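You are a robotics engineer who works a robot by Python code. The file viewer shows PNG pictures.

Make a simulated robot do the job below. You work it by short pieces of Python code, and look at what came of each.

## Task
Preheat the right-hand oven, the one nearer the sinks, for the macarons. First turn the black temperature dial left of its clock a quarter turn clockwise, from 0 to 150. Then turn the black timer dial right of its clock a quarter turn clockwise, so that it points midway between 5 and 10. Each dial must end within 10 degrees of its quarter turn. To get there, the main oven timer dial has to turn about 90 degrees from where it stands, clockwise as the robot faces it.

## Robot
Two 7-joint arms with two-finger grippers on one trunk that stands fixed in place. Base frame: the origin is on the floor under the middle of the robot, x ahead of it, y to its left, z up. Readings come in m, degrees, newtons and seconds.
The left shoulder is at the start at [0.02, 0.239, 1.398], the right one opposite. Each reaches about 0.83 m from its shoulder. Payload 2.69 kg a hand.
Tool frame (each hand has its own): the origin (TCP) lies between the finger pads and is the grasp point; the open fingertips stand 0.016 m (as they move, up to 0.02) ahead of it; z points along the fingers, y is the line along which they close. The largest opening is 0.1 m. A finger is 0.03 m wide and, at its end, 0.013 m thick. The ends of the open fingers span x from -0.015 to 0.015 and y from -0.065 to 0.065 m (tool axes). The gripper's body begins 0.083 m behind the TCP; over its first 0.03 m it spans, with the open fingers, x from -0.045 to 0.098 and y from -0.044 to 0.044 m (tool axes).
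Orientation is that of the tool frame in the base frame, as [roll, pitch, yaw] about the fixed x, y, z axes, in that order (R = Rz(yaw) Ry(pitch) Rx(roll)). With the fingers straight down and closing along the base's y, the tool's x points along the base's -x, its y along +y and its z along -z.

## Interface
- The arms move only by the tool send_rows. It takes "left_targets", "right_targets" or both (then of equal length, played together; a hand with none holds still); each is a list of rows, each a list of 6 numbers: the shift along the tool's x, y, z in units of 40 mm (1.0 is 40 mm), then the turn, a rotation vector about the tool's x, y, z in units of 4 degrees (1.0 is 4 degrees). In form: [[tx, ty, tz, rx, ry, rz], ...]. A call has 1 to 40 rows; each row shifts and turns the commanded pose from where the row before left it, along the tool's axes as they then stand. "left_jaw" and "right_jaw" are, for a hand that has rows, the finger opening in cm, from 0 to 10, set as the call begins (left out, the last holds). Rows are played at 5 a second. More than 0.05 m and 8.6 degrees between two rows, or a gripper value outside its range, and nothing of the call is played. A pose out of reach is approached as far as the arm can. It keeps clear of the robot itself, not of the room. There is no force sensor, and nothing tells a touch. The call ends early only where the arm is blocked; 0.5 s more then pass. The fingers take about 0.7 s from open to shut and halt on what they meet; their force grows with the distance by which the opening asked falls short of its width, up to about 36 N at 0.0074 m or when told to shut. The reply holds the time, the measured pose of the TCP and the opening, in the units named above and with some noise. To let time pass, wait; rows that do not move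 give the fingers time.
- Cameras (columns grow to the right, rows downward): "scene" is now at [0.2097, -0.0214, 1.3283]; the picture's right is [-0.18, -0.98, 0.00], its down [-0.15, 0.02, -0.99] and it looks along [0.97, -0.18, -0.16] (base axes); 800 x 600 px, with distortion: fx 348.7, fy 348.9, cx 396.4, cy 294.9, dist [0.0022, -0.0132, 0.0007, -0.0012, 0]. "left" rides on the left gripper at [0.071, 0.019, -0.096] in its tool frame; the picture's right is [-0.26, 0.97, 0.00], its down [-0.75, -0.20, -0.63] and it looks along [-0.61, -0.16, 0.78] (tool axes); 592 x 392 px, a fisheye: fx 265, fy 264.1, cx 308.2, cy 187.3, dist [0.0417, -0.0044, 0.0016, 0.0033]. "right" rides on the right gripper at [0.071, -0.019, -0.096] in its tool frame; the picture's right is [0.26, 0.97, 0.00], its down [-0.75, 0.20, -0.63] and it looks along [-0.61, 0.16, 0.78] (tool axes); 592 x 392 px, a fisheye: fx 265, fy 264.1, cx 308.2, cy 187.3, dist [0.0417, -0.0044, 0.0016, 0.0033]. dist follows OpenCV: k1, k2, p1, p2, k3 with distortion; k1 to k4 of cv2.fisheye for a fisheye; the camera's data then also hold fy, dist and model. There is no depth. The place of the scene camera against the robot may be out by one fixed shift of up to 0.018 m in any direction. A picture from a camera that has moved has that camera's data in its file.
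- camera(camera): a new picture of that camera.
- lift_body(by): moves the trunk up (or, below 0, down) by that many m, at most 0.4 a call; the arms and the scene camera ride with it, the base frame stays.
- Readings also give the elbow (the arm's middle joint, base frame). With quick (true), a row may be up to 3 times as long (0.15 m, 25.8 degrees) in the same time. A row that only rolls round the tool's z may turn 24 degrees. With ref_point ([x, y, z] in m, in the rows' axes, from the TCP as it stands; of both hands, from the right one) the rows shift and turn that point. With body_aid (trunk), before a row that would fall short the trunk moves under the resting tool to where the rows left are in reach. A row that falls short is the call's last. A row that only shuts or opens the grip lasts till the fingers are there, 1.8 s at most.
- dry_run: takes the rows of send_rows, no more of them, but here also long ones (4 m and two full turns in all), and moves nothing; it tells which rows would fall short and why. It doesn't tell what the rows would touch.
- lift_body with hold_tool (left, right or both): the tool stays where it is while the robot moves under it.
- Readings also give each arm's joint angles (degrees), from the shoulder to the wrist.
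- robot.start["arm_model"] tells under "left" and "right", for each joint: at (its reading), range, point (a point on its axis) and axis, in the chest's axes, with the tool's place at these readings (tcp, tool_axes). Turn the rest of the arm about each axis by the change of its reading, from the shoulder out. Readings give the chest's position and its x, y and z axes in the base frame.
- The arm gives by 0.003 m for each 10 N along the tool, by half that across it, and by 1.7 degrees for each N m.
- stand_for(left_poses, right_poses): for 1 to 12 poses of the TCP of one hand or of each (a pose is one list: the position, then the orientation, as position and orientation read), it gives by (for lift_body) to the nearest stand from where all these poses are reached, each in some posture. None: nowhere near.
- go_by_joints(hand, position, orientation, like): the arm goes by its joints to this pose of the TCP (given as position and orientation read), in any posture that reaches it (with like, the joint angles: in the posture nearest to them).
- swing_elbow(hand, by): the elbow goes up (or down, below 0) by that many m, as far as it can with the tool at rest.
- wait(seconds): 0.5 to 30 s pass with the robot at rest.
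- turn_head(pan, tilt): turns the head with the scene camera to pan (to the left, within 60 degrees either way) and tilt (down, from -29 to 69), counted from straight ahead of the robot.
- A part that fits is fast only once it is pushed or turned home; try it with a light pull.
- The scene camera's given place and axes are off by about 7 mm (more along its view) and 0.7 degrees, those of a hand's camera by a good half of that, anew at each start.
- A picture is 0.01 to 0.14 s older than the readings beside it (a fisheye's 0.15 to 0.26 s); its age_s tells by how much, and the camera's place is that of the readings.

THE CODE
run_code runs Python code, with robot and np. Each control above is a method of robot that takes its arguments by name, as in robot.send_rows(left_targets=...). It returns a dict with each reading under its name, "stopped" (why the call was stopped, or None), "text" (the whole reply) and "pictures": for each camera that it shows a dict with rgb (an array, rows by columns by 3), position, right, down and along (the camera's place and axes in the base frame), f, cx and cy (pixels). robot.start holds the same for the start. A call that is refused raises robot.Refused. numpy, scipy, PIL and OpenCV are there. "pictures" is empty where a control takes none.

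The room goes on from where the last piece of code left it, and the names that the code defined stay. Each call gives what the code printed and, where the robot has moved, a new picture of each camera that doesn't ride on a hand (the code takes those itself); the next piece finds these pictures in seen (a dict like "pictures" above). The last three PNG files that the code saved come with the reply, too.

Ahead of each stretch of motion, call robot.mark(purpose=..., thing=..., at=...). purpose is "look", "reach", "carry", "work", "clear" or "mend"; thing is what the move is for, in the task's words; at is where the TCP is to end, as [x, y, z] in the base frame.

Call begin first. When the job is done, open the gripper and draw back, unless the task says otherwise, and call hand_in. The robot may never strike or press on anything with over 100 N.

Request:
begin()

```text
The code runs in /workdir/runs/start0.
time: 0.0
left_position: [0.3542, 0.0896, 1.6234]
left_orientation: [179.9, 0.1, -180.0]
left_gripper_width: 0.1002
left_joint angles: [163.3, 10.7, 55.5, 66.8, -22.1, -110.3, 45.6]
left_elbow: [0.1303, 0.2752, 1.7019]
right_position: [0.3281, -0.162, 1.6354]
right_orientation: [-179.8, 0.0, -180.0]
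right_gripper_width: 0.1
right_joint angles: [169.9, 20.0, 51.1, 74.1, -23.2, -112.9, 41.4]
right_elbow: [0.0935, -0.3297, 1.6986]
trunk travel left (down, up): [-0.625, 0.065]
chest position: [0.024, 0.0002, 1.3977]
chest axes: [[0.9999, -0.0002, -0.0172], [0.0002, 1.0, 0.0], [0.0172, 0.0, 0.9999]]
head pan, tilt: [-10.3, 8.0]
at 0 s; pictures: scene
```

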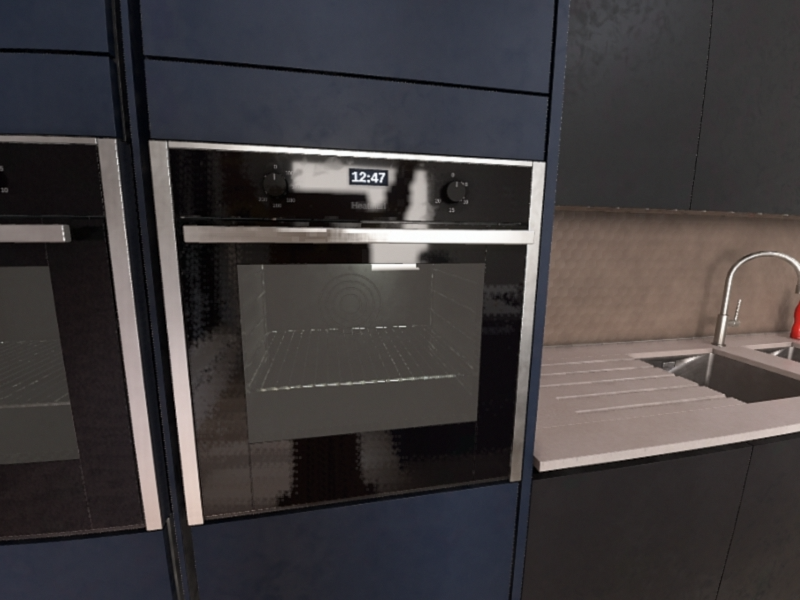

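```python
import numpy as np, cv2
from PIL import Image
s=robot.start
print({k:(v if k not in('pictures',) else '...') for k,v in s.items()})
p=s['pictures']['scene']
print({k:v for k,v in p.items() if k!='rgb'})
im=Image.fromarray(p['rgb'])
im.crop((230,140,510,250)).resize((1400,550),Image.LANCZOS).save('z.png')
L=robot.camera(camera='left'); R=robot.camera(camera='right')
print(L['text'])
for n,r in(('left',L),('right',R)):
    q=r['pictures'][n]; Image.fromarray(q['rgb']).save(n+'.png'); print({k:v for k,v in q.items() if k!='rgb'})
```

```text
{'stopped': None, 'text': 'time: 0.0\nleft_position: [0.3542, 0.0896, 1.6234]\nleft_orientation: [179.9, 0.1, -180.0]\nleft_gripper_width: 0.1002\nleft_joint angles: [163.3, 10.7, 55.5, 66.8, -22.1, -110.3, 45.6]\nleft_elbow: [0.1303, 0.2752, 1.7019]\nright_position: [0.3281, -0.162, 1.6354]\nright_orientation: [-179.8, 0.0, -180.0]\nright_gripper_width: 0.1\nright_joint angles: [169.9, 20.0, 51.1, 74.1, -23.2, -112.9, 41.4]\nright_elbow: [0.0935, -0.3297, 1.6986]\ntrunk travel left (down, up): [-0.625, 0.065]\nchest position: [0.024, 0.0002, 1.3977]\nchest axes: [[0.9999, -0.0002, -0.0172], [0.0002, 1.0, 0.0], [0.0172, 0.0, 0.9999]]\nhead pan, tilt: [-10.3, 8.0]', 'time': 0.0, 'left_position': [0.3542, 0.0896, 1.6234], 'left_orientation': [179.9, 0.1, -180.0], 'left_gripper_width': 0.1002, 'left_joint angles': [163.3, 10.7, 55.5, 66.8, -22.1, -110.3, 45.6], 'left_elbow': [0.1303, 0.2752, 1.7019], 'right_position': [0.3281, -0.162, 1.6354], 'right_orientation': [-179.8, 0.0, -180.0], 'right_gripper_width': 0.1, 'right_joint angles': [169.9, 20.0, 51.1, 74.1, -23.2, -112.9, 41.4], 'right_elbow': [0.0935, -0.3297, 1.6986], 'trunk travel left (down, up)': [-0.625, 0.065], 'chest position': [0.024, 0.0002, 1.3977], 'chest axes':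 [[0.9999, -0.0002, -0.0172], [0.0002, 1.0, 0.0], [0.0172, 0.0, 0.9999]], 'head pan, tilt': [-10.3, 8.0], 'pictures': '...', 'arm_model': {'left': {'at': [163.3, 10.72, 55.46, 66.77, -22.05, -110.29, 45.59], 'range': [[-66.0, 170.0], [-23.0, 147.0], [-147.0, 147.0], [2.0, 144.0], [-164.0, 164.0], [-115.0, 115.0], [-172.0, 172.0]], 'point': [[-0.004, 0.1698, 0.0004], [-0.004, 0.2388, 0.0004], [0.0217, 0.2568, 0.0919], [0.0991, 0.2749, 0.3052], [0.1609, 0.2255, 0.3659], [0.2913, 0.0899, 0.4403], [0.2932, 0.09, 0.3854]], 'axis': [[0.0, -1.0, 0.0], [-0.9626, 0.0, 0.2708], [-0.2661, -0.186, -0.9458], [0.7644, 0.557, -0.3246], [-0.6446, 0.6704, -0.3676], [-0.7133, -0.7003, -0.0264], [-0.0345, -0.0025, 0.9994]], 'slides': [False, False, False, False, False, False, False], 'tcp': [0.2984, 0.0904, 0.2354], 'tool_axes': [[-0.9994, -0.0008, -0.0345], [-0.0008, 1.0, 0.0025], [0.0345, 0.0025, -0.9994]]}, 'right': {'at': [169.87, 20.01, 51.1, 74.09, -23.18, -112.93, 41.36], 'range': [[-66.0, 170.0], [-23.0, 147.0], [-147.0, 147.0], [2.0, 144.0], [-164.0, 164.0], [-115.0, 115.0], [-172.0, 172.0]], 'point': [[-0.004, -0.1698, 0.0004], [-0.004, -0.2388, 0.0004], [0.0104, -0.2719, 0.0901], [0.0637, -0.3275, 0.3043], [0.1271, -0.2851, 0.3685], [0.2643, -0.1618, 0.4517], [0.2662, -0.162, 0.3968]], 'axis': [[0.0, -1.0, 0.0], [0.9873, 0.0, -0.1589], [0.1493, -0.3423, 0.9277], [-0.7342, 0.5901, 0.3359], [0.6779, 0.6094, 0.4112], [0.66, -0.7509, 0.0249], [0.0342, -0.003, -0.9994]], 'slides': [False, False, False, False, False, False, False], 'tcp': [0.2713, -0.1624, 0.2469], 'tool_axes': [[-0.9994, 0.0006, -0.0342], [0.0007, 1.0, -0.003], [0.0342, -0.003, -0.9994]]}}}
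{'position': array([ 0.2097, -0.0214,  1.3283]), 'right': array([-0.1797, -0.9837,  0.0031]), 'down': array([-0.1533,  0.0249, -0.9879]), 'along': array([ 0.9717, -0.1779, -0.1553]), 'f': 348.7, 'cx': 396.4, 'cy': 294.9, 'fy': 348.9, 'dist': array([ 0.0022, -0.0132,  0.0007, -0.0012,  0.    ]), 'model': 'radial', 'age_s': 0.03}
taken
{'position': array([0.2828, 0.1067, 1.7189]), 'right': array([0.2579, 0.9662, 0.0029]), 'down': array([ 0.75  , -0.202 ,  0.6299]), 'along': array([ 0.6092, -0.1602, -0.7767]), 'f': 265.0, 'cx': 308.2, 'cy': 187.3, 'fy': 264.1, 'dist': array([ 0.0417, -0.0044,  0.0016,  0.0033]), 'model': 'fisheye', 'age_s': 0.235}
{'position': array([ 0.2572, -0.182 ,  1.7304]), 'right': array([-0.2565,  0.9666, -0.0023]), 'down': array([0.7512, 0.2008, 0.6288]), 'along': array([ 0.6082,  0.1595, -0.7776]), 'f': 265.0, 'cx': 308.2, 'cy': 187.3, 'fy': 264.1, 'dist': array([ 0.0417, -0.0044,  0.0016,  0.0033]), 'model': 'fisheye', 'age_s': 0.209}
at 0 s; pictures: z.png, left.png, right.png
```

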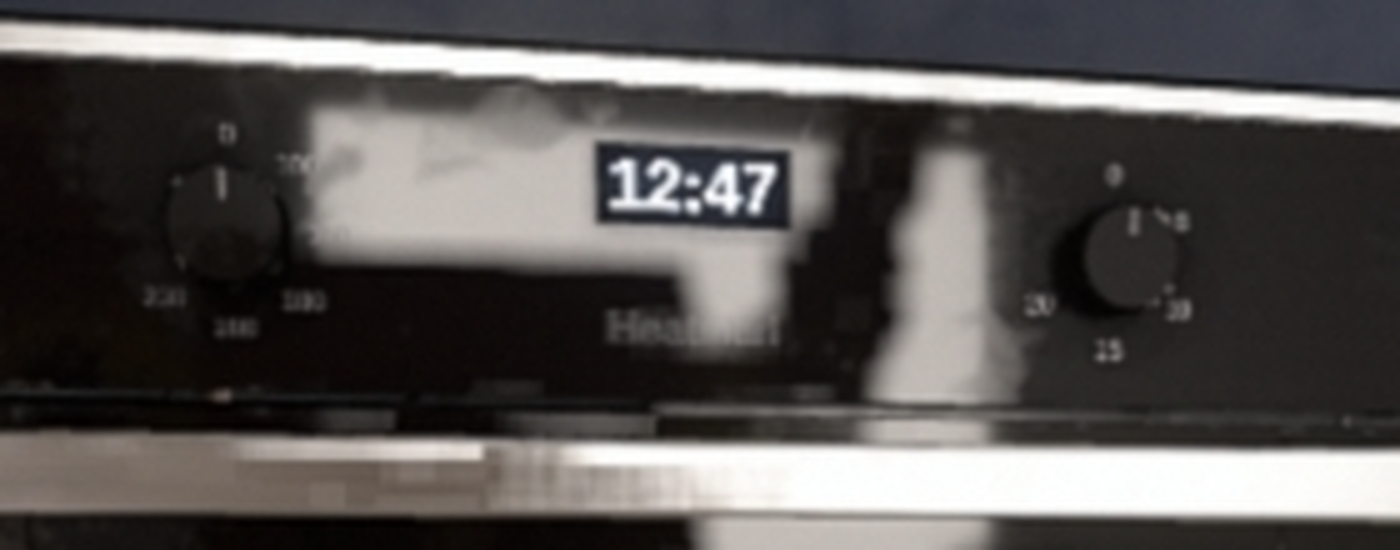

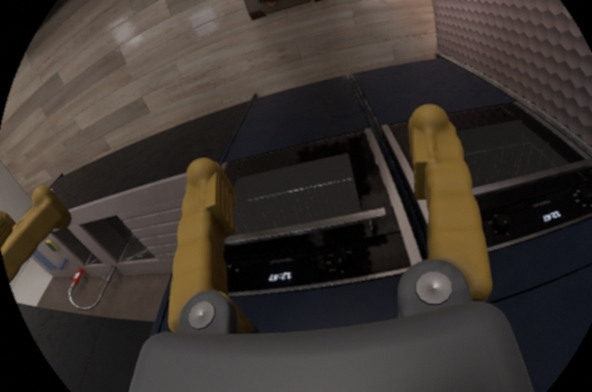

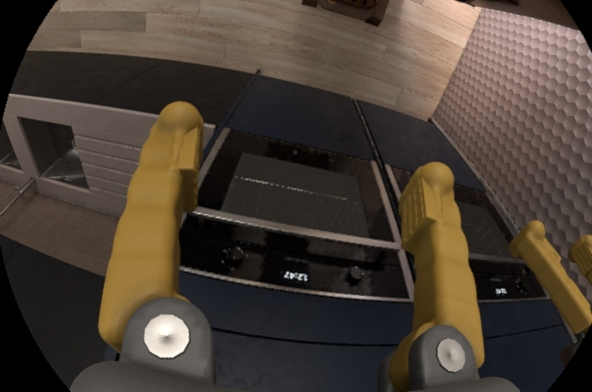

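```python
P0={'scene':p,'left':L['pictures']['left'],'right':R['pictures']['right']}
def zoom(pic,box,k,name,gamma=0.6):
    a=(255*(pic['rgb']/255.)**gamma).astype(np.uint8)
    im=Image.fromarray(a).crop(box); im=im.resize((im.width*k,im.height*k),Image.BICUBIC); im.save(name)
zoom(P0['left'],(220,200,420,310),7,'a.png')
zoom(P0['right'],(180,200,420,320),6,'b.png')
zoom(P0['scene'],(140,130,560,260),4,'c.png')
def ray(pic,u,v):
    K=np.array([[pic['f'],0,pic['cx']],[0,pic['fy'],pic['cy']],[0,0,1]])
    pt=np.array([[[u,v]]],float)
    if pic['model']=='fisheye': x=cv2.fisheye.undistortPoints(pt,K,np.array(pic['dist']))[0,0]
    else: x=cv2.undistortPoints(pt,K,np.array(pic['dist']))[0,0]
    d=x[0]*pic['right']+x[1]*pic['down']+pic['along']
    return np.array(pic['position']),d/np.linalg.norm(d)
def proj(pic,X):
    X=np.atleast_2d(X)-pic['position']
    c=np.stack([X@pic['right'],X@pic['down'],X@pic['along']],1)
    K=np.array([[pic['f'],0,pic['cx']],[0,pic['fy'],pic['cy']],[0,0,1]])
    if pic['model']=='fisheye': return cv2.fisheye.projectPoints(c[None],np.zeros(3),np.zeros(3),K,np.array(pic['dist']))[0][0]
    return cv2.projectPoints(c,np.zeros(3),np.zeros(3),K,np.array(pic['dist']))[0][:,0]
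def tri(obs):
    A=np.zeros((3,3));b=np.zeros(3);rs=[ray(*o) for o in obs]
    for o,d in rs:
        M=np.eye(3)-np.outer(d,d);A+=M;b+=M@o
    X=np.linalg.solve(A,b)
    return X,[round(float(np.linalg.norm(np.cross(X-o,d))),4) for o,d in rs]
```

```text
at 0 s; pictures: a.png, b.png, c.png
```

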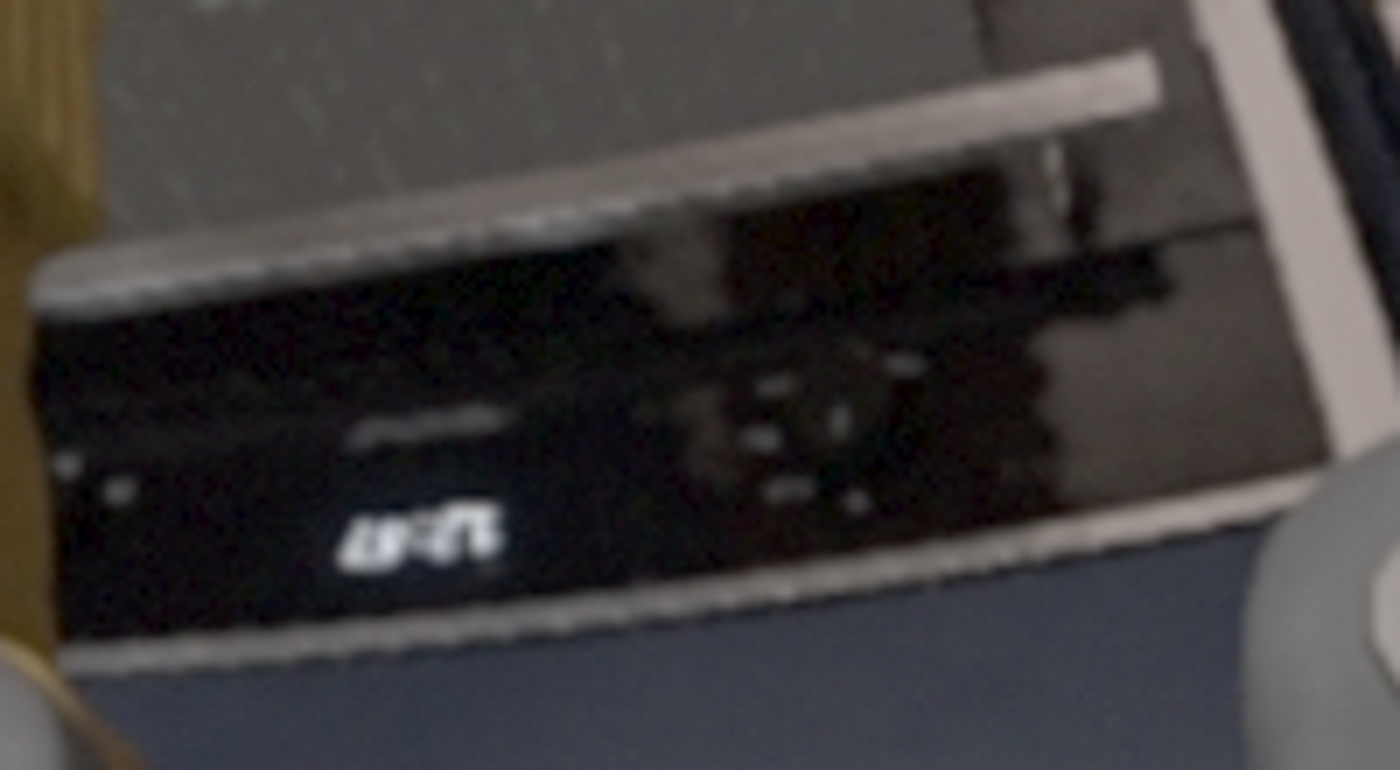

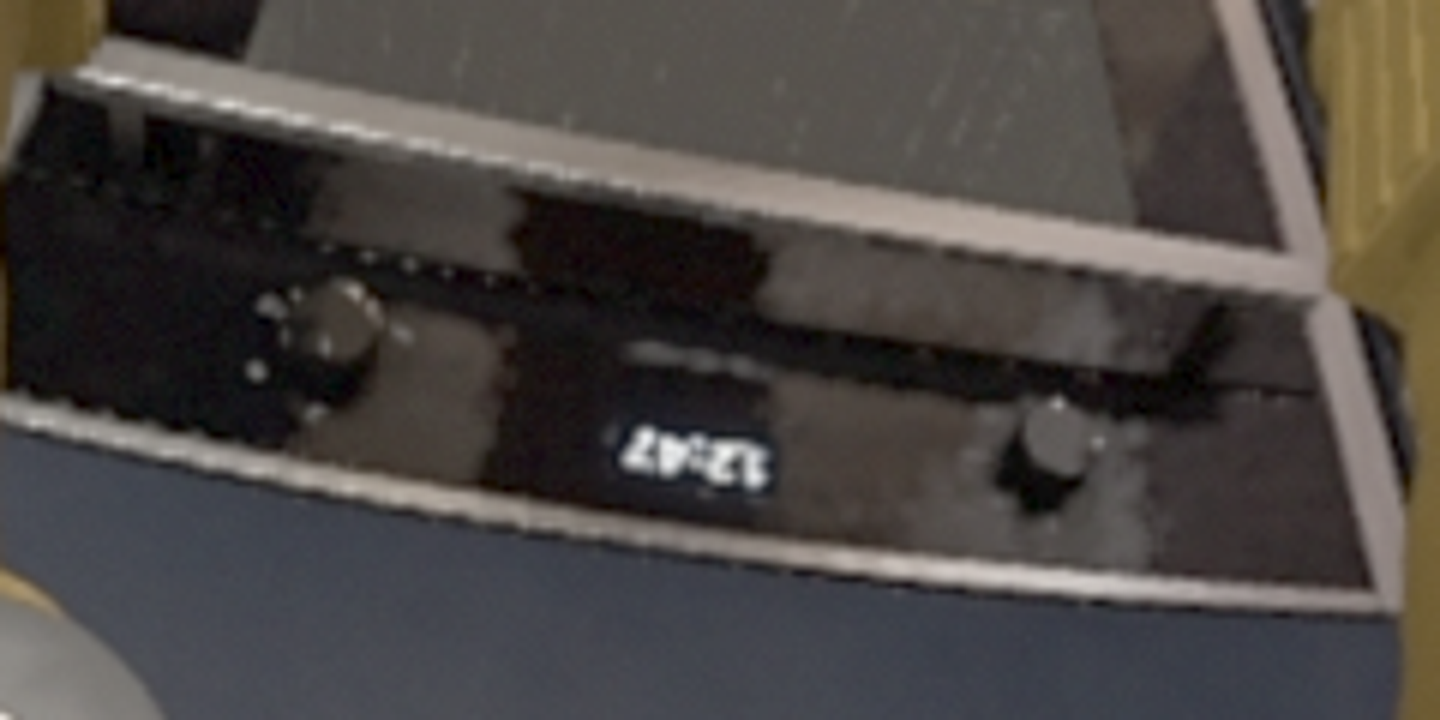

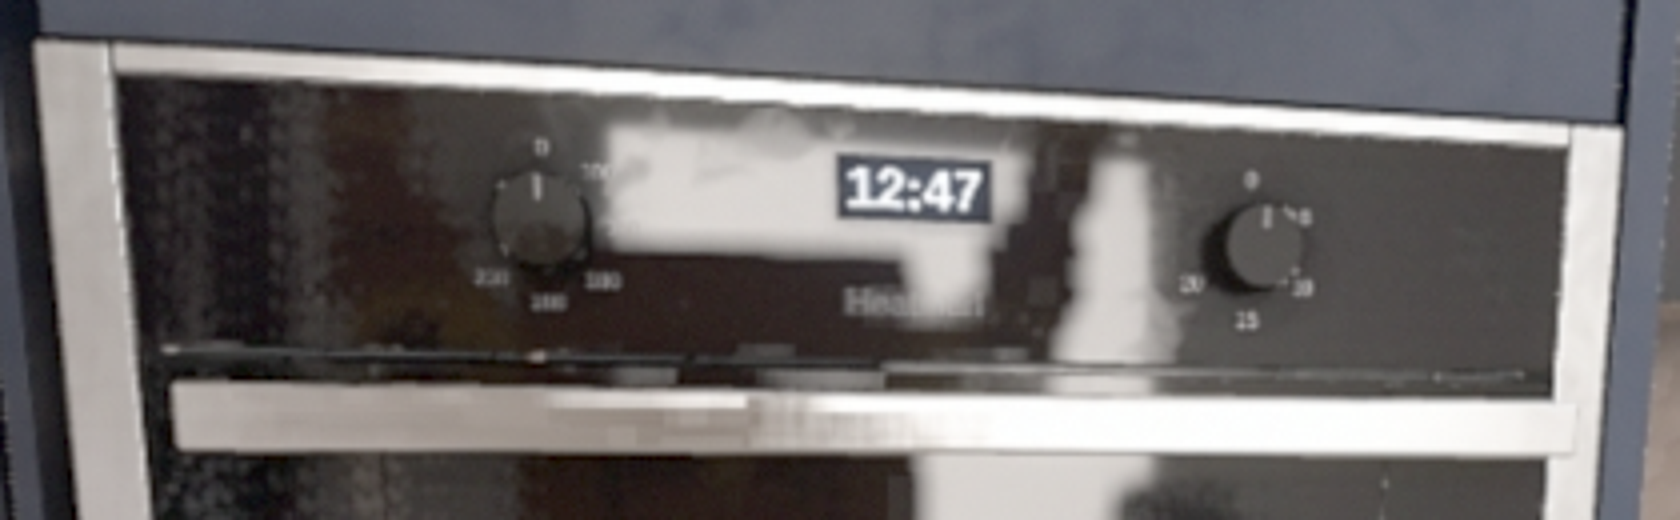

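```python
a=lambda x,y:(P0['left'],220+(x+.5)/7-.5,200+(y+.5)/7-.5)
b=lambda x,y:(P0['right'],180+(x+.5)/6-.5,200+(y+.5)/6-.5)
c=lambda x,y:(P0['scene'],140+(x+.5)/4-.5,130+(y+.5)/4-.5)
F={'clock':[a(420,537),b(697,460),c(915,190)],
'T0':[a(855,500),c(542,147)],
'Tface':[a(840,392),b(1057,436),c(538,218)],
'Tmark':[a(840,422),c(537,187)],
'T180':[a(775,384),c(603,281)],
'T220':[a(903,365),c(492,277)],
'Mface':[b(335,318),c(1264,247)],
'M0':[b(315,412),c(1251,180)],
'M5':[b(256,371),c(1305,216)],
'M10':[b(268,307),c(1302,288)],
'M20':[a(119,490),b(400,333),c(1191,284)],
'corner':[b(1373,587),c(116,73)],
'handleL':[a(1152,75),c(175,415)],
'logo':[a(428,425),b(697,358),c(914,303)]}
for k,o in F.items():
    X,e=tri(o);print(k,X.round(4),e)
# plane direction from the scene picture: oven frame's horizontal edges
def line(pic,p1,p2):
    n=np.cross(ray(pic,*p1)[1],ray(pic,*p2)[1]);return n/np.linalg.norm(n)
for p1,p2 in [((150,140),(545,162)),((189,525),(520,481)),((146,57),(548,95))]:
    n=line(p,p1,p2); d=np.cross(n,[0,0,1]);d/=np.linalg.norm(d);print(d,np.degrees(np.arctan2(d[0],-d[1])))
n1=line(p,(146,57),(548,95));n2=line(p,(189,525),(520,481));d=np.cross(n1,n2);print(d/np.linalg.norm(d))
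```

```text
clock [ 0.7438 -0.0786  1.419 ] [0.0039, 0.0039, 0.0021]
T0 [0.7369 0.0545 1.4284] [0.0012, 0.0012]
Tface [0.7239 0.0543 1.4019] [0.0033, 0.0025, 0.0011]
Tmark [0.72   0.0544 1.4122] [0.0012, 0.0012]
T180 [0.7347 0.035  1.3837] [0.0003, 0.0003]
T220 [0.7362 0.0732 1.3841] [0.0012, 0.0012]
Mface [ 0.7307 -0.2127  1.4002] [0.005, 0.005]
M0 [ 0.7505 -0.2137  1.4281] [0.005, 0.005]
M5 [ 0.7518 -0.2374  1.4154] [0.0054, 0.0054]
M10 [ 0.7515 -0.238   1.3875] [0.0065, 0.0065]
M20 [ 0.7443 -0.1885  1.3869] [0.0042, 0.0057, 0.0054]
corner [0.7426 0.191  1.4497] [0.0023, 0.0023]
handleL [0.6855 0.1609 1.3351] [0.0027, 0.0027]
logo [ 0.7415 -0.0788  1.3772] [0.0033, 0.0046, 0.0037]
[ 0.03248093 -0.99947236  0.        ] 1.8613475100607542
[-0.00502245  0.99998739  0.        ] -179.7122335714726
[ 0.0239979  -0.99971201  0.        ] 1.3751104616957084
[-0.01150389  0.99991943  0.0053656 ]
at 0 s; pictures: none, as the robot has not moved
```

```python
from scipy.spatial.transform import Rotation as Rot, Slerp
def RM(o): return Rot.from_euler('xyz',o,degrees=True).as_matrix()
def EU(R): return Rot.from_matrix(R).as_euler('xyz',degrees=True)
yawp=1.0
def Rg(roll,yaw=None):
    # fingers toward the panel; roll 0 = tool x down; positive roll = clockwise as seen by the robot
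    yaw=yawp if yaw is None else yaw
    R0=np.array([[0,0,1],[0,1,0],[-1,0,0.]])
    return Rot.from_euler('z',yaw,degrees=True).as_matrix()@R0@Rot.from_euler('z',roll,degrees=True).as_matrix()
def rows_from(poses):
    out=[]
    for (p0,R0),(p1,R1) in zip(poses[:-1],poses[1:]):
        out.append(list(R0.T@(p1-p0)/0.04)+list(Rot.from_matrix(R0.T@R1).as_rotvec(degrees=True)/4))
    return [[float(x) for x in r] for r in out]
def seg(A,B,n,ease=True):
    sl=Slerp([0,1],Rot.from_matrix([A[1],B[1]]));t=np.linspace(0,1,n+1)
    if ease: t=0.5*t+0.5*(3*t*t-2*t**3)
    return [(A[0]+(B[0]-A[0])*x,sl(min(max(x,0),1)).as_matrix()) for x in t]
def pose(r,h): return np.array(r[h+'_position']),RM(r[h+'_orientation'])
T=np.array([0.72,0.054,1.402]);M=np.array([0.724,-0.212,1.401])
for h,D in(('right',T),('left',T),('right',M)):
  for r0 in(-45,0,-90):
    A=pose(s,h);pre=(D-[0.09,0,0],Rg(r0));g=(D,Rg(r0));e=(D,Rg(r0+90))
    rows=rows_from(seg(A,pre,20))+rows_from(seg(pre,g,3))+rows_from(seg(g,e,12,False))
    try:
        r=robot.dry_run(**{h+'_targets':rows});print(h,D,r0,r['text'])
    except Exception as ex: print(h,r0,ex)
```

```text
right [0.72  0.054 1.402] -45 right hand would fall short: row 11, 12, 13, 14, 15, 16, 17, 18, 19, 20 (row 11: the arm would meet the other arm; short by 0.005 m and 1.0 degrees; another posture of the arm reaches the last pose; with body_aid the robot looks for a place from which the rows are in reach)
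right [0.72  0.054 1.402] 0 right hand would fall short: row 33, 34, 35 (row 33: joint 5, 7 at its end (1 is at the shoulder); short by 0.002 m and 7.0 degrees; another posture of the arm reaches the last pose; with body_aid the robot looks for a place from which the rows are in reach)
right [0.72  0.054 1.402] -90 right hand would fall short: row 10, 11, 12, 13, 14, 15, 16, 17, 18, 19, 20 (row 10: the arm would meet the other arm; short by 0.022 m and 6.0 degrees; another posture of the arm reaches the last pose; with body_aid the robot looks for a place from which the rows are in reach)
left [0.72  0.054 1.402] -45 every row is in reach
left [0.72  0.054 1.402] 0 every row is in reach
left [0.72  0.054 1.402] -90 left hand would fall short: row 18, 19, 20 (row 18: joint 5, 7 at its end (1 is at the shoulder); short by 0.011 m and 4.0 degrees; another posture of the arm reaches the last pose; with body_aid the robot looks for a place from which the rows are in reach)
right [ 0.724 -0.212  1.401] -45 right hand would fall short: row 18, 19, 20, 22 (row 18: joint 5 at its end (1 is at the shoulder); short by 0.003 m and 1.0 degrees; another posture of the arm reaches the last pose; with body_aid the robot looks for a place from which the rows are in reach)
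right [ 0.724 -0.212  1.401] 0 right hand would fall short: row 18, 19, 20, 23 (row 18: joint 5 at its end (1 is at the shoulder); short by 0.004 m and 1.0 degrees; another posture of the arm reaches the last pose; with body_aid the robot looks for a place from which the rows are in reach)
right [ 0.724 -0.212  1.401] -90 right hand would fall short: row 19, 20, 22 (row 19: joint 5 at its end (1 is at the shoulder); short by 0.014 m and 4.0 degrees; another posture of the arm reaches the last pose; with body_aid the robot looks for a place from which the rows are in reach)
at 0 s; pictures: scene
```

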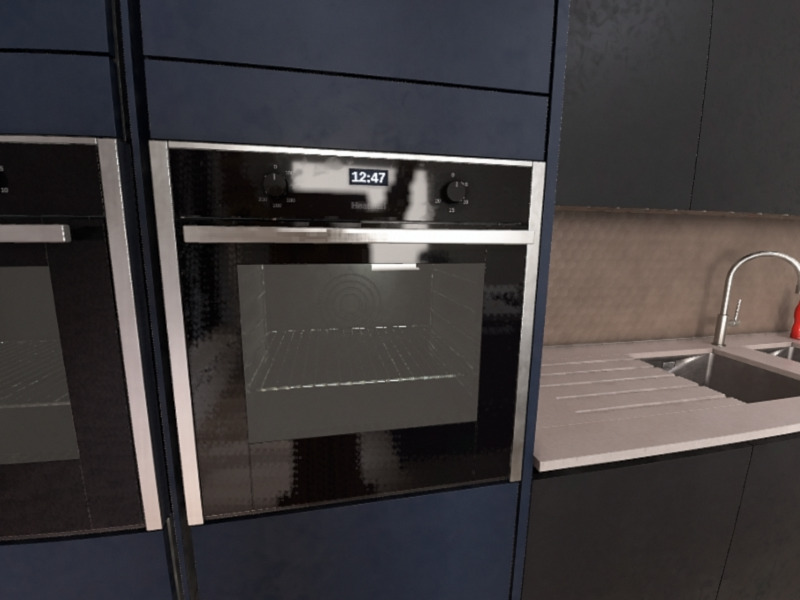

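```python
AM=s['arm_model'];CP=np.array(s['chest position']);CA=np.array(s['chest axes']).T
def fk(h,q,full=False):
    m=AM[h];R=np.eye(3);t=np.zeros(3);pts=[];axs=[]
    for i in range(7):
        ax=np.array(m['axis'][i]);ax=ax/np.linalg.norm(ax);pt=np.array(m['point'][i])
        pts.append(CP+CA@(R@pt+t));axs.append(CA@R@ax)
        Ri=Rot.from_rotvec(ax*np.radians(q[i]-m['at'][i])).as_matrix()
        t=R@(pt-Ri@pt)+t;R=R@Ri
    P=CP+CA@(R@np.array(m['tcp'])+t);RR=CA@R@np.array(m['tool_axes']).T
    return (P,RR,pts,axs) if full else (P,RR)
for h in('left','right'):
    P,RR=fk(h,s[h+'_joint angles']);print(P,EU(RR),s[h+'_position'])
from scipy.optimize import least_squares
def ik(h,P,R,q0,w=0.002,ez=None):
    rg=np.array(AM[h]['range'])
    def f(q):
        p_,R_,pts,_=fk(h,q,True)
        r=np.r_[(p_-P)*1000,Rot.from_matrix(R.T@R_).as_rotvec(degrees=True)*3,w*(q-q0)]
        if ez is not None: r=np.r_[r,(pts[3][2]-ez)*100]
        return r
    o=least_squares(f,np.clip(q0,rg[:,0]+.1,rg[:,1]-.1),bounds=(rg[:,0],rg[:,1]))
    return o.x,np.linalg.norm(o.fun[:6]),fk(h,o.x,True)[2][3]
np.set_printoptions(suppress=True,precision=4,linewidth=160)
for h,D in(('left',T),('right',M)):
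  for ez in(1.6,1.5,1.4,1.3,1.2):
    for q0 in ([90,30,50,70,-20,-60,40],[90,30,50,70,-150,60,-100],[90,30,50,70,100,60,100]):
      q,e,el=ik(h,D,Rg(0),np.array(q0,float),ez=ez)
      if e<1: print(h,ez,q.round(0),el.round(2))
```

```text
[0.32633559 0.09041392 1.62783442] [ 179.78673764    1.0090041  -179.99488719] [0.3542, 0.0896, 1.6234]
[ 0.29946593 -0.16217793  1.640002  ] [-179.81770215    1.03343904  179.91209976] [0.3281, -0.162, 1.6354]
left 1.6 [ 128.  -17.   13.   75. -147.  -43.  155.] [0.28 0.14 1.56]
left 1.6 [128. -17.  13.  75.  33.  43. -25.] [0.28 0.14 1.56]
left 1.5 [ 111.    8.   55.   74. -164.  -57.  117.] [0.33 0.26 1.5 ]
left 1.5 [111.   8.  55.  74.  16.  57. -63.] [0.33 0.26 1.5 ]
left 1.4 [ 90.  15.  90.  74.   0.  61. -90.] [0.34 0.29 1.4 ]
left 1.3 [  69.    8.  125.   74.  -15.   58. -117.] [0.33 0.26 1.3 ]
left 1.3 [ 68.   7. 127.  74. 164. -57.  61.] [0.33 0.26 1.3 ]
left 1.2 [  59.   -3.  147.   75.  -25.   52. -136.] [0.31 0.21 1.25]
left 1.2 [ 59.  -3. 147.  75. 155. -52.  44.] [0.31 0.21 1.25]
right 1.6 [131.  -2.   2.  84.   2.  44.  -2.] [ 0.28 -0.23  1.59]
right 1.5 [114.  31.  51.  84.   2.  45. -58.] [ 0.29 -0.38  1.5 ]
right 1.4 [ 90.  38.  90.  84.   0.  46. -90.] [ 0.29 -0.41  1.4 ]
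right 1.3 [  67.   31.  129.   84.   -1.   46. -122.] [ 0.29 -0.38  1.3 ]
right 1.2 [  57.   22.  147.   84.   -2.   45. -140.] [ 0.29 -0.34  1.25]
at 0 s; pictures: none, as the robot has not moved
```

```python
CP0=CP.copy();CA0=CA.copy()
CP=CA0@CP0;CA=CA0@CA0
for h in('left','right'):
    P,RR=fk(h,s[h+'_joint angles']);print(P,EU(RR),s[h+'_position'])
qs={h:np.array(s[h+'_joint angles']) for h in('left','right')}
for h,D in(('right',T),('right',M),('left',T)):
 for ez in(1.55,1.45,1.35):
  for rl in (135,225,-45,45):
    q,e,el=ik(h,D,Rg(rl),np.array([100,30,60,70,0,50,90 if rl>100 else -90.]),ez=ez)
    print(h,D[1],ez,rl,q.round(0),round(e,1),el.round(2))
def showpath(h,q0,q1):
    for t in np.linspace(0,1,11):
        P,RR,pts,_=fk(h,q0+(q1-q0)*t,True);print(round(t,1),P.round(3),'z',RR[:,2].round(2),'wrist',pts[5].round(2),'cam',(P+RR@[.09,0,-.09]).round(2))
q,e,el=ik('right',T-[.1,0,0],Rg(135),np.array([100,30,60,70,0,50,90.]),ez=1.42);print(q,e)
showpath('right',qs['right'],q)
```

```text
[0.3543 0.0903 1.6221] [179.7867   0.0235 179.9937] [0.3542, 0.0896, 1.6234]
[ 0.3276 -0.1622  1.6347] [-179.8161    0.048   179.9007] [0.3281, -0.162, 1.6354]
right 0.054 1.55 135 [126. -23.  23.  66.  44.  47.  94.] 0.1 [ 0.3  -0.1   1.54]
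right 0.054 1.55 225 [120. -14.  39.  66.  34.  54. 172.] 0.4 [ 0.33 -0.14  1.53]
right 0.054 1.55 -45 [126. -23.  23.  66.  44.  47. -86.] 0.1 [ 0.3  -0.1   1.54]
right 0.054 1.55 45 [126. -23.  23.  66.  44.  47.   4.] 0.1 [ 0.3  -0.1   1.54]
right 0.054 1.45 135 [102.  -2.  73.  66.  12.  64.  57.] 0.0 [ 0.36 -0.2   1.45]
right 0.054 1.45 225 [102.  -2.  73.  66.  12.  64. 147.] 0.0 [ 0.36 -0.2   1.45]
right 0.054 1.45 -45 [ 102.   -2.   73.   66.   12.   64. -123.] 0.0 [ 0.36 -0.2   1.45]
right 0.054 1.45 45 [102.  -2.  73.  66.  12.  64. -33.] 0.0 [ 0.36 -0.2   1.45]
right 0.054 1.35 135 [ 81.  -2. 108.  66. -11.  64.  32.] 0.0 [ 0.36 -0.2   1.35]
right 0.054 1.35 225 [ 81.  -2. 108.  66. -11.  64. 122.] 0.0 [ 0.36 -0.2   1.35]
right 0.054 1.35 -45 [  81.   -2.  108.   66.  -11.   64. -148.] 0.0 [ 0.36 -0.2   1.35]
right 0.054 1.35 45 [ 81.  -2. 108.  66. -11.  64. -58.] 0.0 [ 0.36 -0.2   1.35]
right -0.212 1.55 135 [126.  25.  34.  91.   2.  49.  92.] 0.0 [ 0.3  -0.36  1.55]
right -0.212 1.55 225 [121.  30.  44.  91.   2.  49. 172.] 0.5 [ 0.3  -0.38  1.52]
right -0.212 1.55 -45 [126.  25.  34.  91.   2.  49. -88.] 0.0 [ 0.3  -0.36  1.55]
right -0.212 1.55 45 [126.  25.  34.  91.   2.  49.   2.] 0.0 [ 0.3  -0.36  1.55]
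right -0.212 1.45 135 [104.  39.  71.  91.   1.  49.  59.] 0.0 [ 0.31 -0.42  1.45]
right -0.212 1.45 225 [104.  39.  71.  91.   1.  49. 149.] 0.0 [ 0.31 -0.42  1.45]
right -0.212 1.45 -45 [ 104.   39.   71.   91.    1.   49. -121.] 0.0 [ 0.31 -0.42  1.45]
right -0.212 1.45 45 [104.  39.  71.  91.   1.  49. -31.] 0.0 [ 0.31 -0.42  1.45]
right -0.212 1.35 135 [ 79.  39. 109.  91.  -0.  50.  31.] 0.0 [ 0.31 -0.42  1.35]
right -0.212 1.35 225 [ 79.  39. 109.  91.  -0.  50. 121.] 0.0 [ 0.31 -0.42  1.35]
right -0.212 1.35 -45 [  79.   39.  109.   91.   -0.   50. -149.] 0.0 [ 0.31 -0.42  1.35]
right -0.212 1.35 45 [ 79.  39. 109.  91.  -0.  50. -59.] 0.0 [ 0.31 -0.42  1.35]
left 0.054 1.55 135 [121.   5.  44.  82.  21.  59. 172.] 0.2 [0.34 0.25 1.54]
left 0.054 1.55 225 [123.   2.  40.  82.  23.  58.  86.] 0.0 [0.33 0.23 1.55]
left 0.054 1.55 -45 [123.   2.  40.  82.  23.  58.  -4.] 0.0 [0.33 0.23 1.55]
left 0.054 1.55 45 [123.   2.  40.  82.  23.  58. -94.] 0.0 [0.33 0.23 1.55]
left 0.054 1.45 135 [102.  16.  75.  82.   7.  65. 147.] 0.0 [0.36 0.3  1.45]
left 0.054 1.45 225 [102.  16.  75.  82.   7.  65.  57.] 0.0 [0.36 0.3  1.45]
left 0.054 1.45 -45 [102.  16.  75.  82.   7.  65. -33.] 0.0 [0.36 0.3  1.45]
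left 0.054 1.45 45 [ 102.   16.   75.   82.    7.   65. -123.] 0.0 [0.36 0.3  1.45]
left 0.054 1.35 135 [ 81.  16. 106.  82.  -6.  65. 123.] 0.0 [0.36 0.3  1.35]
left 0.054 1.35 225 [ 81.  16. 106.  82.  -6.  65.  33.] 0.0 [0.36 0.3  1.35]
left 0.054 1.35 -45 [ 81.  16. 106.  82.  -6.  65. -57.] 0.0 [0.36 0.3  1.35]
left 0.054 1.35 45 [  81.   16.  106.   82.   -6.   65. -147.] 0.0 [0.36 0.3  1.35]
[95.3089  6.1844 85.8547 92.8805  3.8134 85.3857 48.8837] 0.00012195533723491601
0.0 [ 0.328 -0.162  1.635] z [ 0. -0. -1.] wrist [ 0.33 -0.16  1.84] cam [ 0.24 -0.16  1.72]
0.1 [ 0.385 -0.085  1.599] z [ 0.08  0.24 -0.97] wrist [ 0.37 -0.13  1.8 ] cam [ 0.29 -0.11  1.68]
0.2 [ 0.429 -0.008  1.574] z [ 0.13  0.48 -0.87] wrist [ 0.4  -0.11  1.75] cam [ 0.33 -0.05  1.64]
0.3 [0.462 0.062 1.56 ] z [ 0.17  0.7  -0.7 ] wrist [ 0.43 -0.08  1.7 ] cam [0.36 0.   1.6 ]
0.4 [0.492 0.117 1.555] z [ 0.23  0.85 -0.48] wrist [ 0.44 -0.06  1.65] cam [0.38 0.06 1.58]
0.5 [0.522 0.152 1.554] z [ 0.33  0.91 -0.24] wrist [ 0.45 -0.03  1.6 ] cam [0.41 0.1  1.57]
0.6 [0.553 0.167 1.55 ] z [ 0.47  0.88 -0.03] wrist [ 0.46 -0.01  1.56] cam [0.43 0.13 1.56]
0.7 [0.585 0.161 1.535] z [0.64 0.76 0.11] wrist [0.45 0.01 1.51] cam [0.46 0.15 1.55]
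0.8 [0.611 0.136 1.505] z [0.81 0.56 0.16] wrist [0.44 0.02 1.47] cam [0.49 0.15 1.53]
0.9 [0.625 0.099 1.459] z [0.95 0.3  0.12] wrist [0.43 0.04 1.43] cam [0.51 0.14 1.5 ]
1.0 [0.62  0.054 1.402] z [1.   0.02 0.  ] wrist [0.42 0.05 1.4 ] cam [0.53 0.12 1.47]
at 0 s; pictures: none, as the robot has not moved
```

```python
for d in (0.0,0.06,0.1,0.14,0.18):
 for h,D in(('left',T),('right',M)):
  for r0 in(-45,-90,0):
    A=pose(s,h);D2=D+[0,0,d];pre=(D2-[0.09,0,0],Rg(r0));g=(D2,Rg(r0));e=(D2,Rg(r0+90));b_=(D2-[0.1,0,0],Rg(r0+90))
    rows=rows_from(seg(A,pre,20))+rows_from(seg(pre,g,3))+rows_from(seg(g,e,12,False))+rows_from(seg(e,b_,4))
    r=robot.dry_run(**{h+'_targets':rows});print(d,h,r0,r['text'][:170])
print({k:v for k,v in r.items() if k!='pictures'})
q,e,el=ik('right',M-[.1,0,0],Rg(135),np.array([100,30,60,70,0,50,90.]),ez=1.48);print(q,e)
showpath('right',qs['right'],q)
```

```text
0.0 left -45 every row is in reach
0.0 left -90 left hand would fall short: row 18, 19, 20 (row 18: joint 5, 7 at its end (1 is at the shoulder); short by 0.011 m and 4.0 degrees; another posture of the arm reaches the
0.0 left 0 every row is in reach
0.0 right -45 right hand would fall short: row 18, 19, 20, 22 (row 18: joint 5 at its end (1 is at the shoulder); short by 0.003 m and 1.0 degrees; another posture of the arm reaches t
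0.0 right -90 right hand would fall short: row 19, 20, 22 (row 19: joint 5 at its end (1 is at the shoulder); short by 0.014 m and 4.0 degrees; another posture of the arm reaches the l
0.0 right 0 right hand would fall short: row 18, 19, 20, 23 (row 18: joint 5 at its end (1 is at the shoulder); short by 0.004 m and 1.0 degrees; another posture of the arm reaches t
0.06 left -45 every row is in reach
0.06 left -90 left hand would fall short: row 19, 20 (row 19: joint 5, 7 at its end (1 is at the shoulder); short by 0.006 m and 2.0 degrees; another posture of the arm reaches the las
0.06 left 0 every row is in reach
0.06 right -45 right hand would fall short: row 20 (row 20: joint 5 at its end (1 is at the shoulder); short by 0.009 m and 3.0 degrees; another posture of the arm reaches the last pose
0.06 right -90 right hand would fall short: row 20 (row 20: joint 5 at its end (1 is at the shoulder); short by 0.01 m and 4.0 degrees; another posture of the arm reaches the last pose;
0.06 right 0 right hand would fall short: row 20 (row 20: joint 5 at its end (1 is at the shoulder); short by 0.01 m and 3.0 degrees; another posture of the arm reaches the last pose;
0.1 left -45 every row is in reach
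0.1 left -90 left hand would fall short: row 20 (row 20: joint 5, 7 at its end (1 is at the shoulder); short by 0.005 m and 2.0 degrees; another posture of the arm reaches the last po
0.1 left 0 every row is in reach
0.1 right -45 every row is in reach
0.1 right -90 every row is in reach
0.1 right 0 every row is in reach
0.14 left -45 every row is in reach
0.14 left -90 every row is in reach
0.14 left 0 every row is in reach
0.14 right -45 every row is in reach
0.14 right -90 every row is in reach
0.14 right 0 every row is in reach
0.18 left -45 every row is in reach
0.18 left -90 every row is in reach
0.18 left 0 every row is in reach
0.18 right -45 every row is in reach
0.18 right -90 every row is in reach
0.18 right 0 every row is in reach
{'stopped': None, 'text': 'every row is in reach', 'every row is in reach': ''}
[114.7915  47.7135  61.2443 116.7909   1.4417  63.8402  63.2735] 8.953577327586848e-05
0.0 [ 0.328 -0.162  1.635] z [ 0. -0. -1.] wrist [ 0.33 -0.16  1.84] cam [ 0.24 -0.16  1.72]
0.1 [ 0.378 -0.121  1.599] z [ 0.06  0.23 -0.97] wrist [ 0.37 -0.17  1.8 ] cam [ 0.28 -0.14  1.68]
0.2 [ 0.422 -0.081  1.573] z [ 0.12  0.46 -0.88] wrist [ 0.4  -0.18  1.75] cam [ 0.32 -0.11  1.64]
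0.3 [ 0.46  -0.048  1.556] z [ 0.19  0.65 -0.74] wrist [ 0.42 -0.18  1.71] cam [ 0.35 -0.09  1.62]
0.4 [ 0.497 -0.027  1.546] z [ 0.29  0.78 -0.56] wrist [ 0.44 -0.19  1.66] cam [ 0.39 -0.07  1.59]
0.5 [ 0.533 -0.021  1.537] z [ 0.41  0.84 -0.37] wrist [ 0.45 -0.19  1.61] cam [ 0.42 -0.05  1.58]
0.6 [ 0.568 -0.032  1.526] z [ 0.56  0.81 -0.19] wrist [ 0.45 -0.2   1.57] cam [ 0.45 -0.05  1.56]
0.7 [ 0.599 -0.059  1.507] z [ 0.71  0.7  -0.06] wrist [ 0.45 -0.2   1.52] cam [ 0.48 -0.06  1.55]
0.8 [ 0.622 -0.101  1.48 ] z [0.86 0.52 0.01] wrist [ 0.45 -0.21  1.48] cam [ 0.5  -0.08  1.52]
0.9 [ 0.631 -0.153  1.444] z [0.96 0.28 0.03] wrist [ 0.44 -0.21  1.44] cam [ 0.52 -0.11  1.5 ]
1.0 [ 0.624 -0.212  1.401] z [1.   0.02 0.  ] wrist [ 0.42 -0.22  1.4 ] cam [ 0.53 -0.15  1.46]
at 0 s; pictures: scene
```

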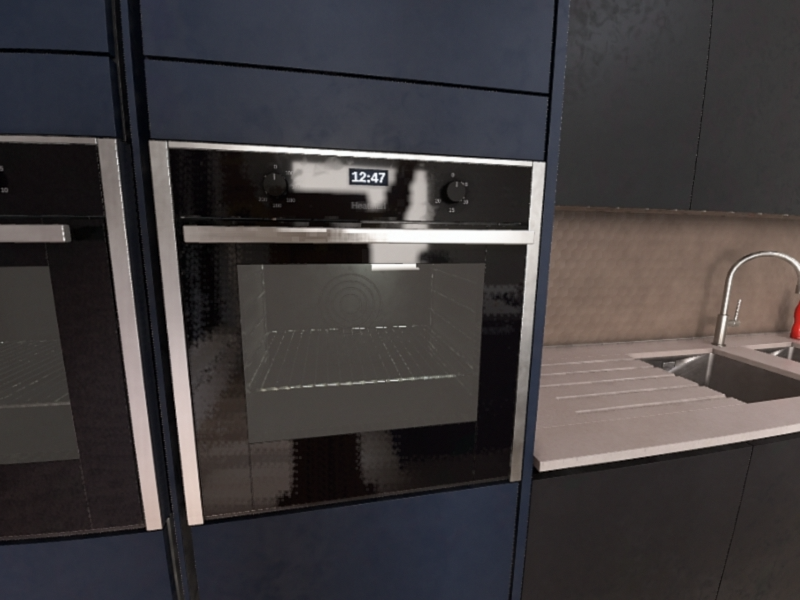

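```python
robot.mark(purpose='reach',thing='black temperature dial',at=[0.72,0.054,1.402])
r=robot.lift_body(by=-0.14);print(r['text'])
def snap(*names): return {n:robot.camera(camera=n)['pictures'][n] for n in names}
P1=snap('scene','left','right')
zoom(P1['left'],(150,200,450,392),4,'a.png')
zoom(P1['right'],(150,200,450,392),4,'b.png')
zoom(P1['scene'],(140,30,560,200),4,'c.png')
```

```text
time: 2.4
left_position: [0.3535, 0.0908, 1.4811]
left_orientation: [179.8, 0.1, -180.0]
left_gripper_width: 0.1002
left_joint angles: [163.1, 10.7, 55.4, 66.9, -22.2, -110.1, 45.5]
left_elbow: [0.1288, 0.2779, 1.564]
right_position: [0.3275, -0.1619, 1.4937]
right_orientation: [-179.8, 0.0, -180.0]
right_gripper_width: 0.1
right_joint angles: [169.6, 20.0, 51.0, 74.1, -23.3, -112.7, 41.2]
right_elbow: [0.0937, -0.3278, 1.5621]
trunk travel left (down, up): [-0.485, 0.205]
chest position: [0.0222, -0.0003, 1.2591]
chest axes: [[0.9999, -0.0002, -0.017], [0.0002, 1.0, 0.0], [0.017, 0.0, 0.9999]]
head pan, tilt: [-10.3, 8.0]
at 2 s; pictures: scene, a.png, b.png, c.png
```

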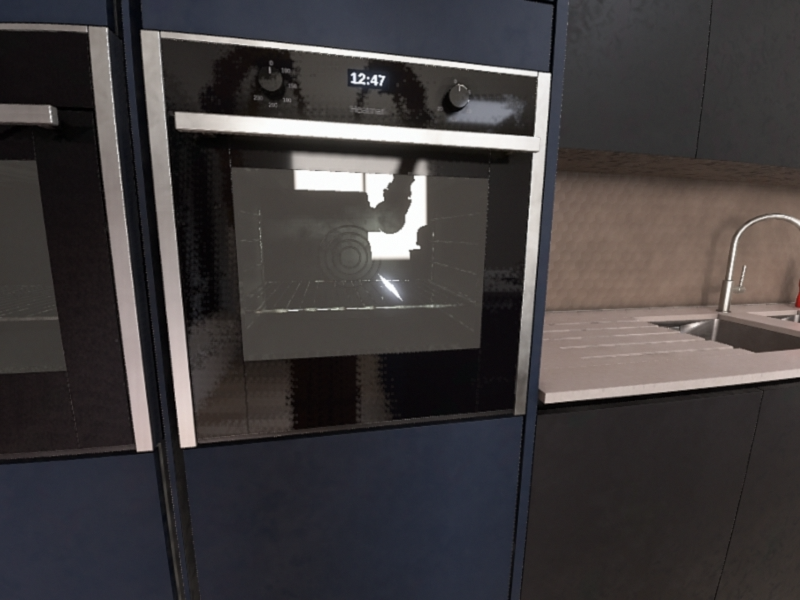

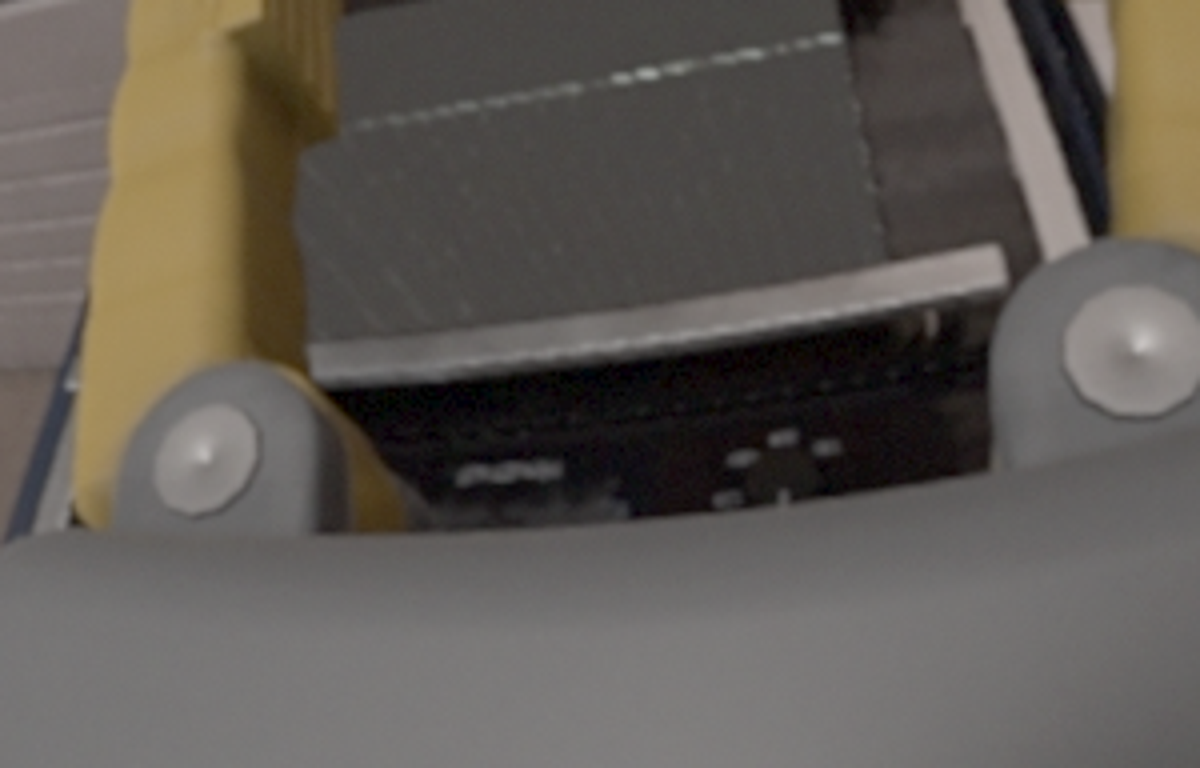

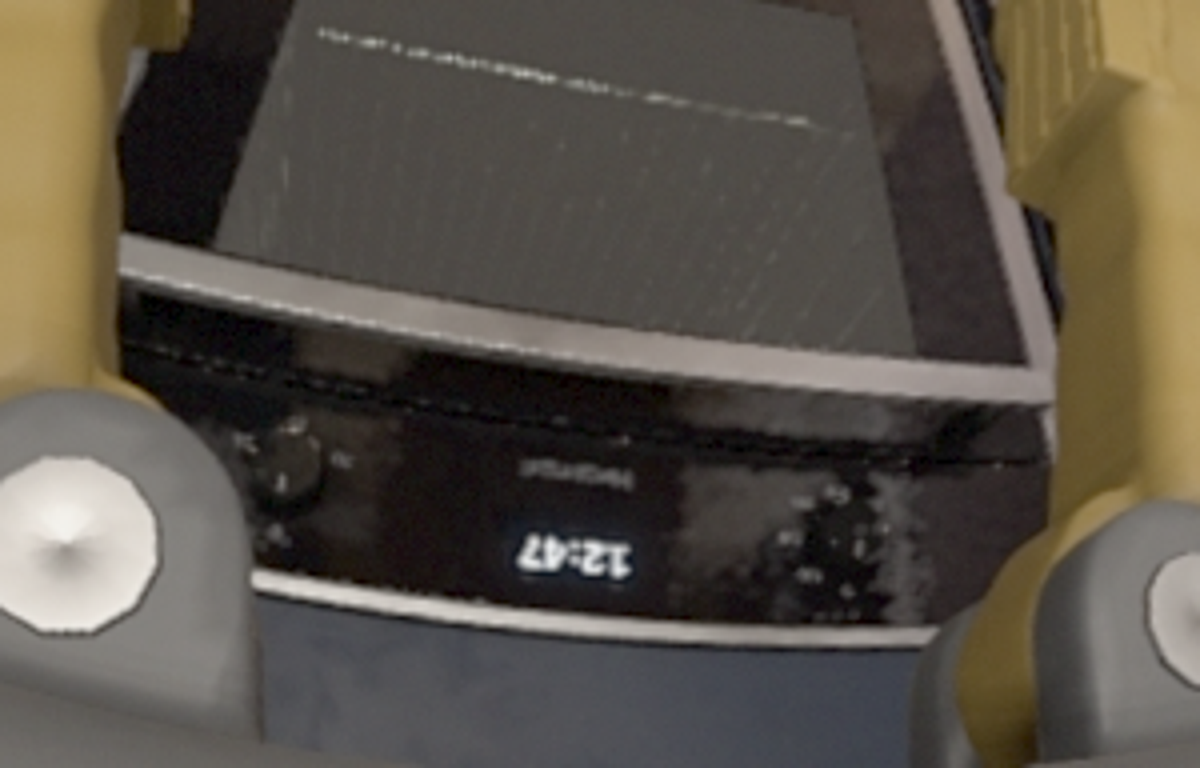

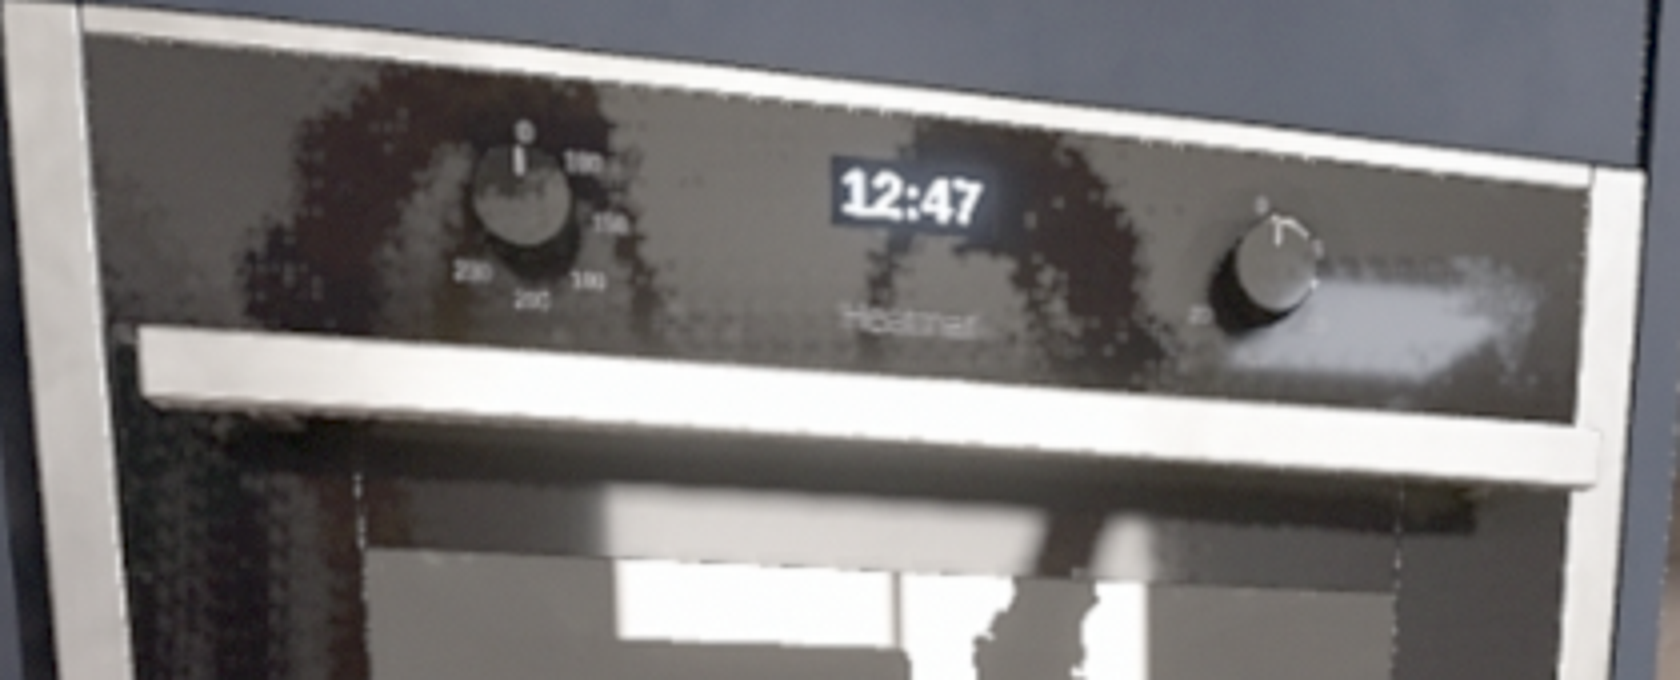

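```python
cur=r
A=pose(cur,'left');preT=(np.array([0.65,0.053,1.402]),Rg(-45,0.7))
rows=rows_from(seg(A,preT,17))
d=robot.dry_run(left_targets=rows+rows_from(seg(preT,(T,Rg(-45)),3))+rows_from(seg((T,Rg(-45)),(T,Rg(50)),12,False)));print(d['text'])
if 'every row' in d['text']:
    cur=robot.send_rows(left_targets=rows,left_jaw=6.5);print(cur['text'])
    P2=snap('scene','left')
    zoom(P2['left'],(0,0,592,392),2,'a.png')
```

```text
every row is in reach
time: 6.9
left_position: [0.6501, 0.0529, 1.4027]
left_orientation: [-90.1, 45.2, -89.2]
left_gripper_width: 0.0646
left_joint angles: [142.6, 7.9, 46.5, 93.2, -141.1, -56.3, 162.9]
left_elbow: [0.2343, 0.2637, 1.5027]
right_position: [0.3273, -0.1621, 1.4934]
right_orientation: [-179.8, 0.0, -180.0]
right_gripper_width: 0.1
right_joint angles: [169.6, 19.9, 51.0, 73.8, -23.3, -112.9, 41.1]
right_elbow: [0.0913, -0.3305, 1.5582]
left joints allow a turn about the tool's z of: [110.0, -50.0]
trunk travel left (down, up): [-0.485, 0.205]
chest position: [0.0213, -0.0, 1.2571]
chest axes: [[0.9999, -0.0001, -0.017], [0.0001, 1.0, 0.0001], [0.017, -0.0001, 0.9999]]
head pan, tilt: [-10.3, 8.0]
at 7 s; pictures: scene, a.png
```

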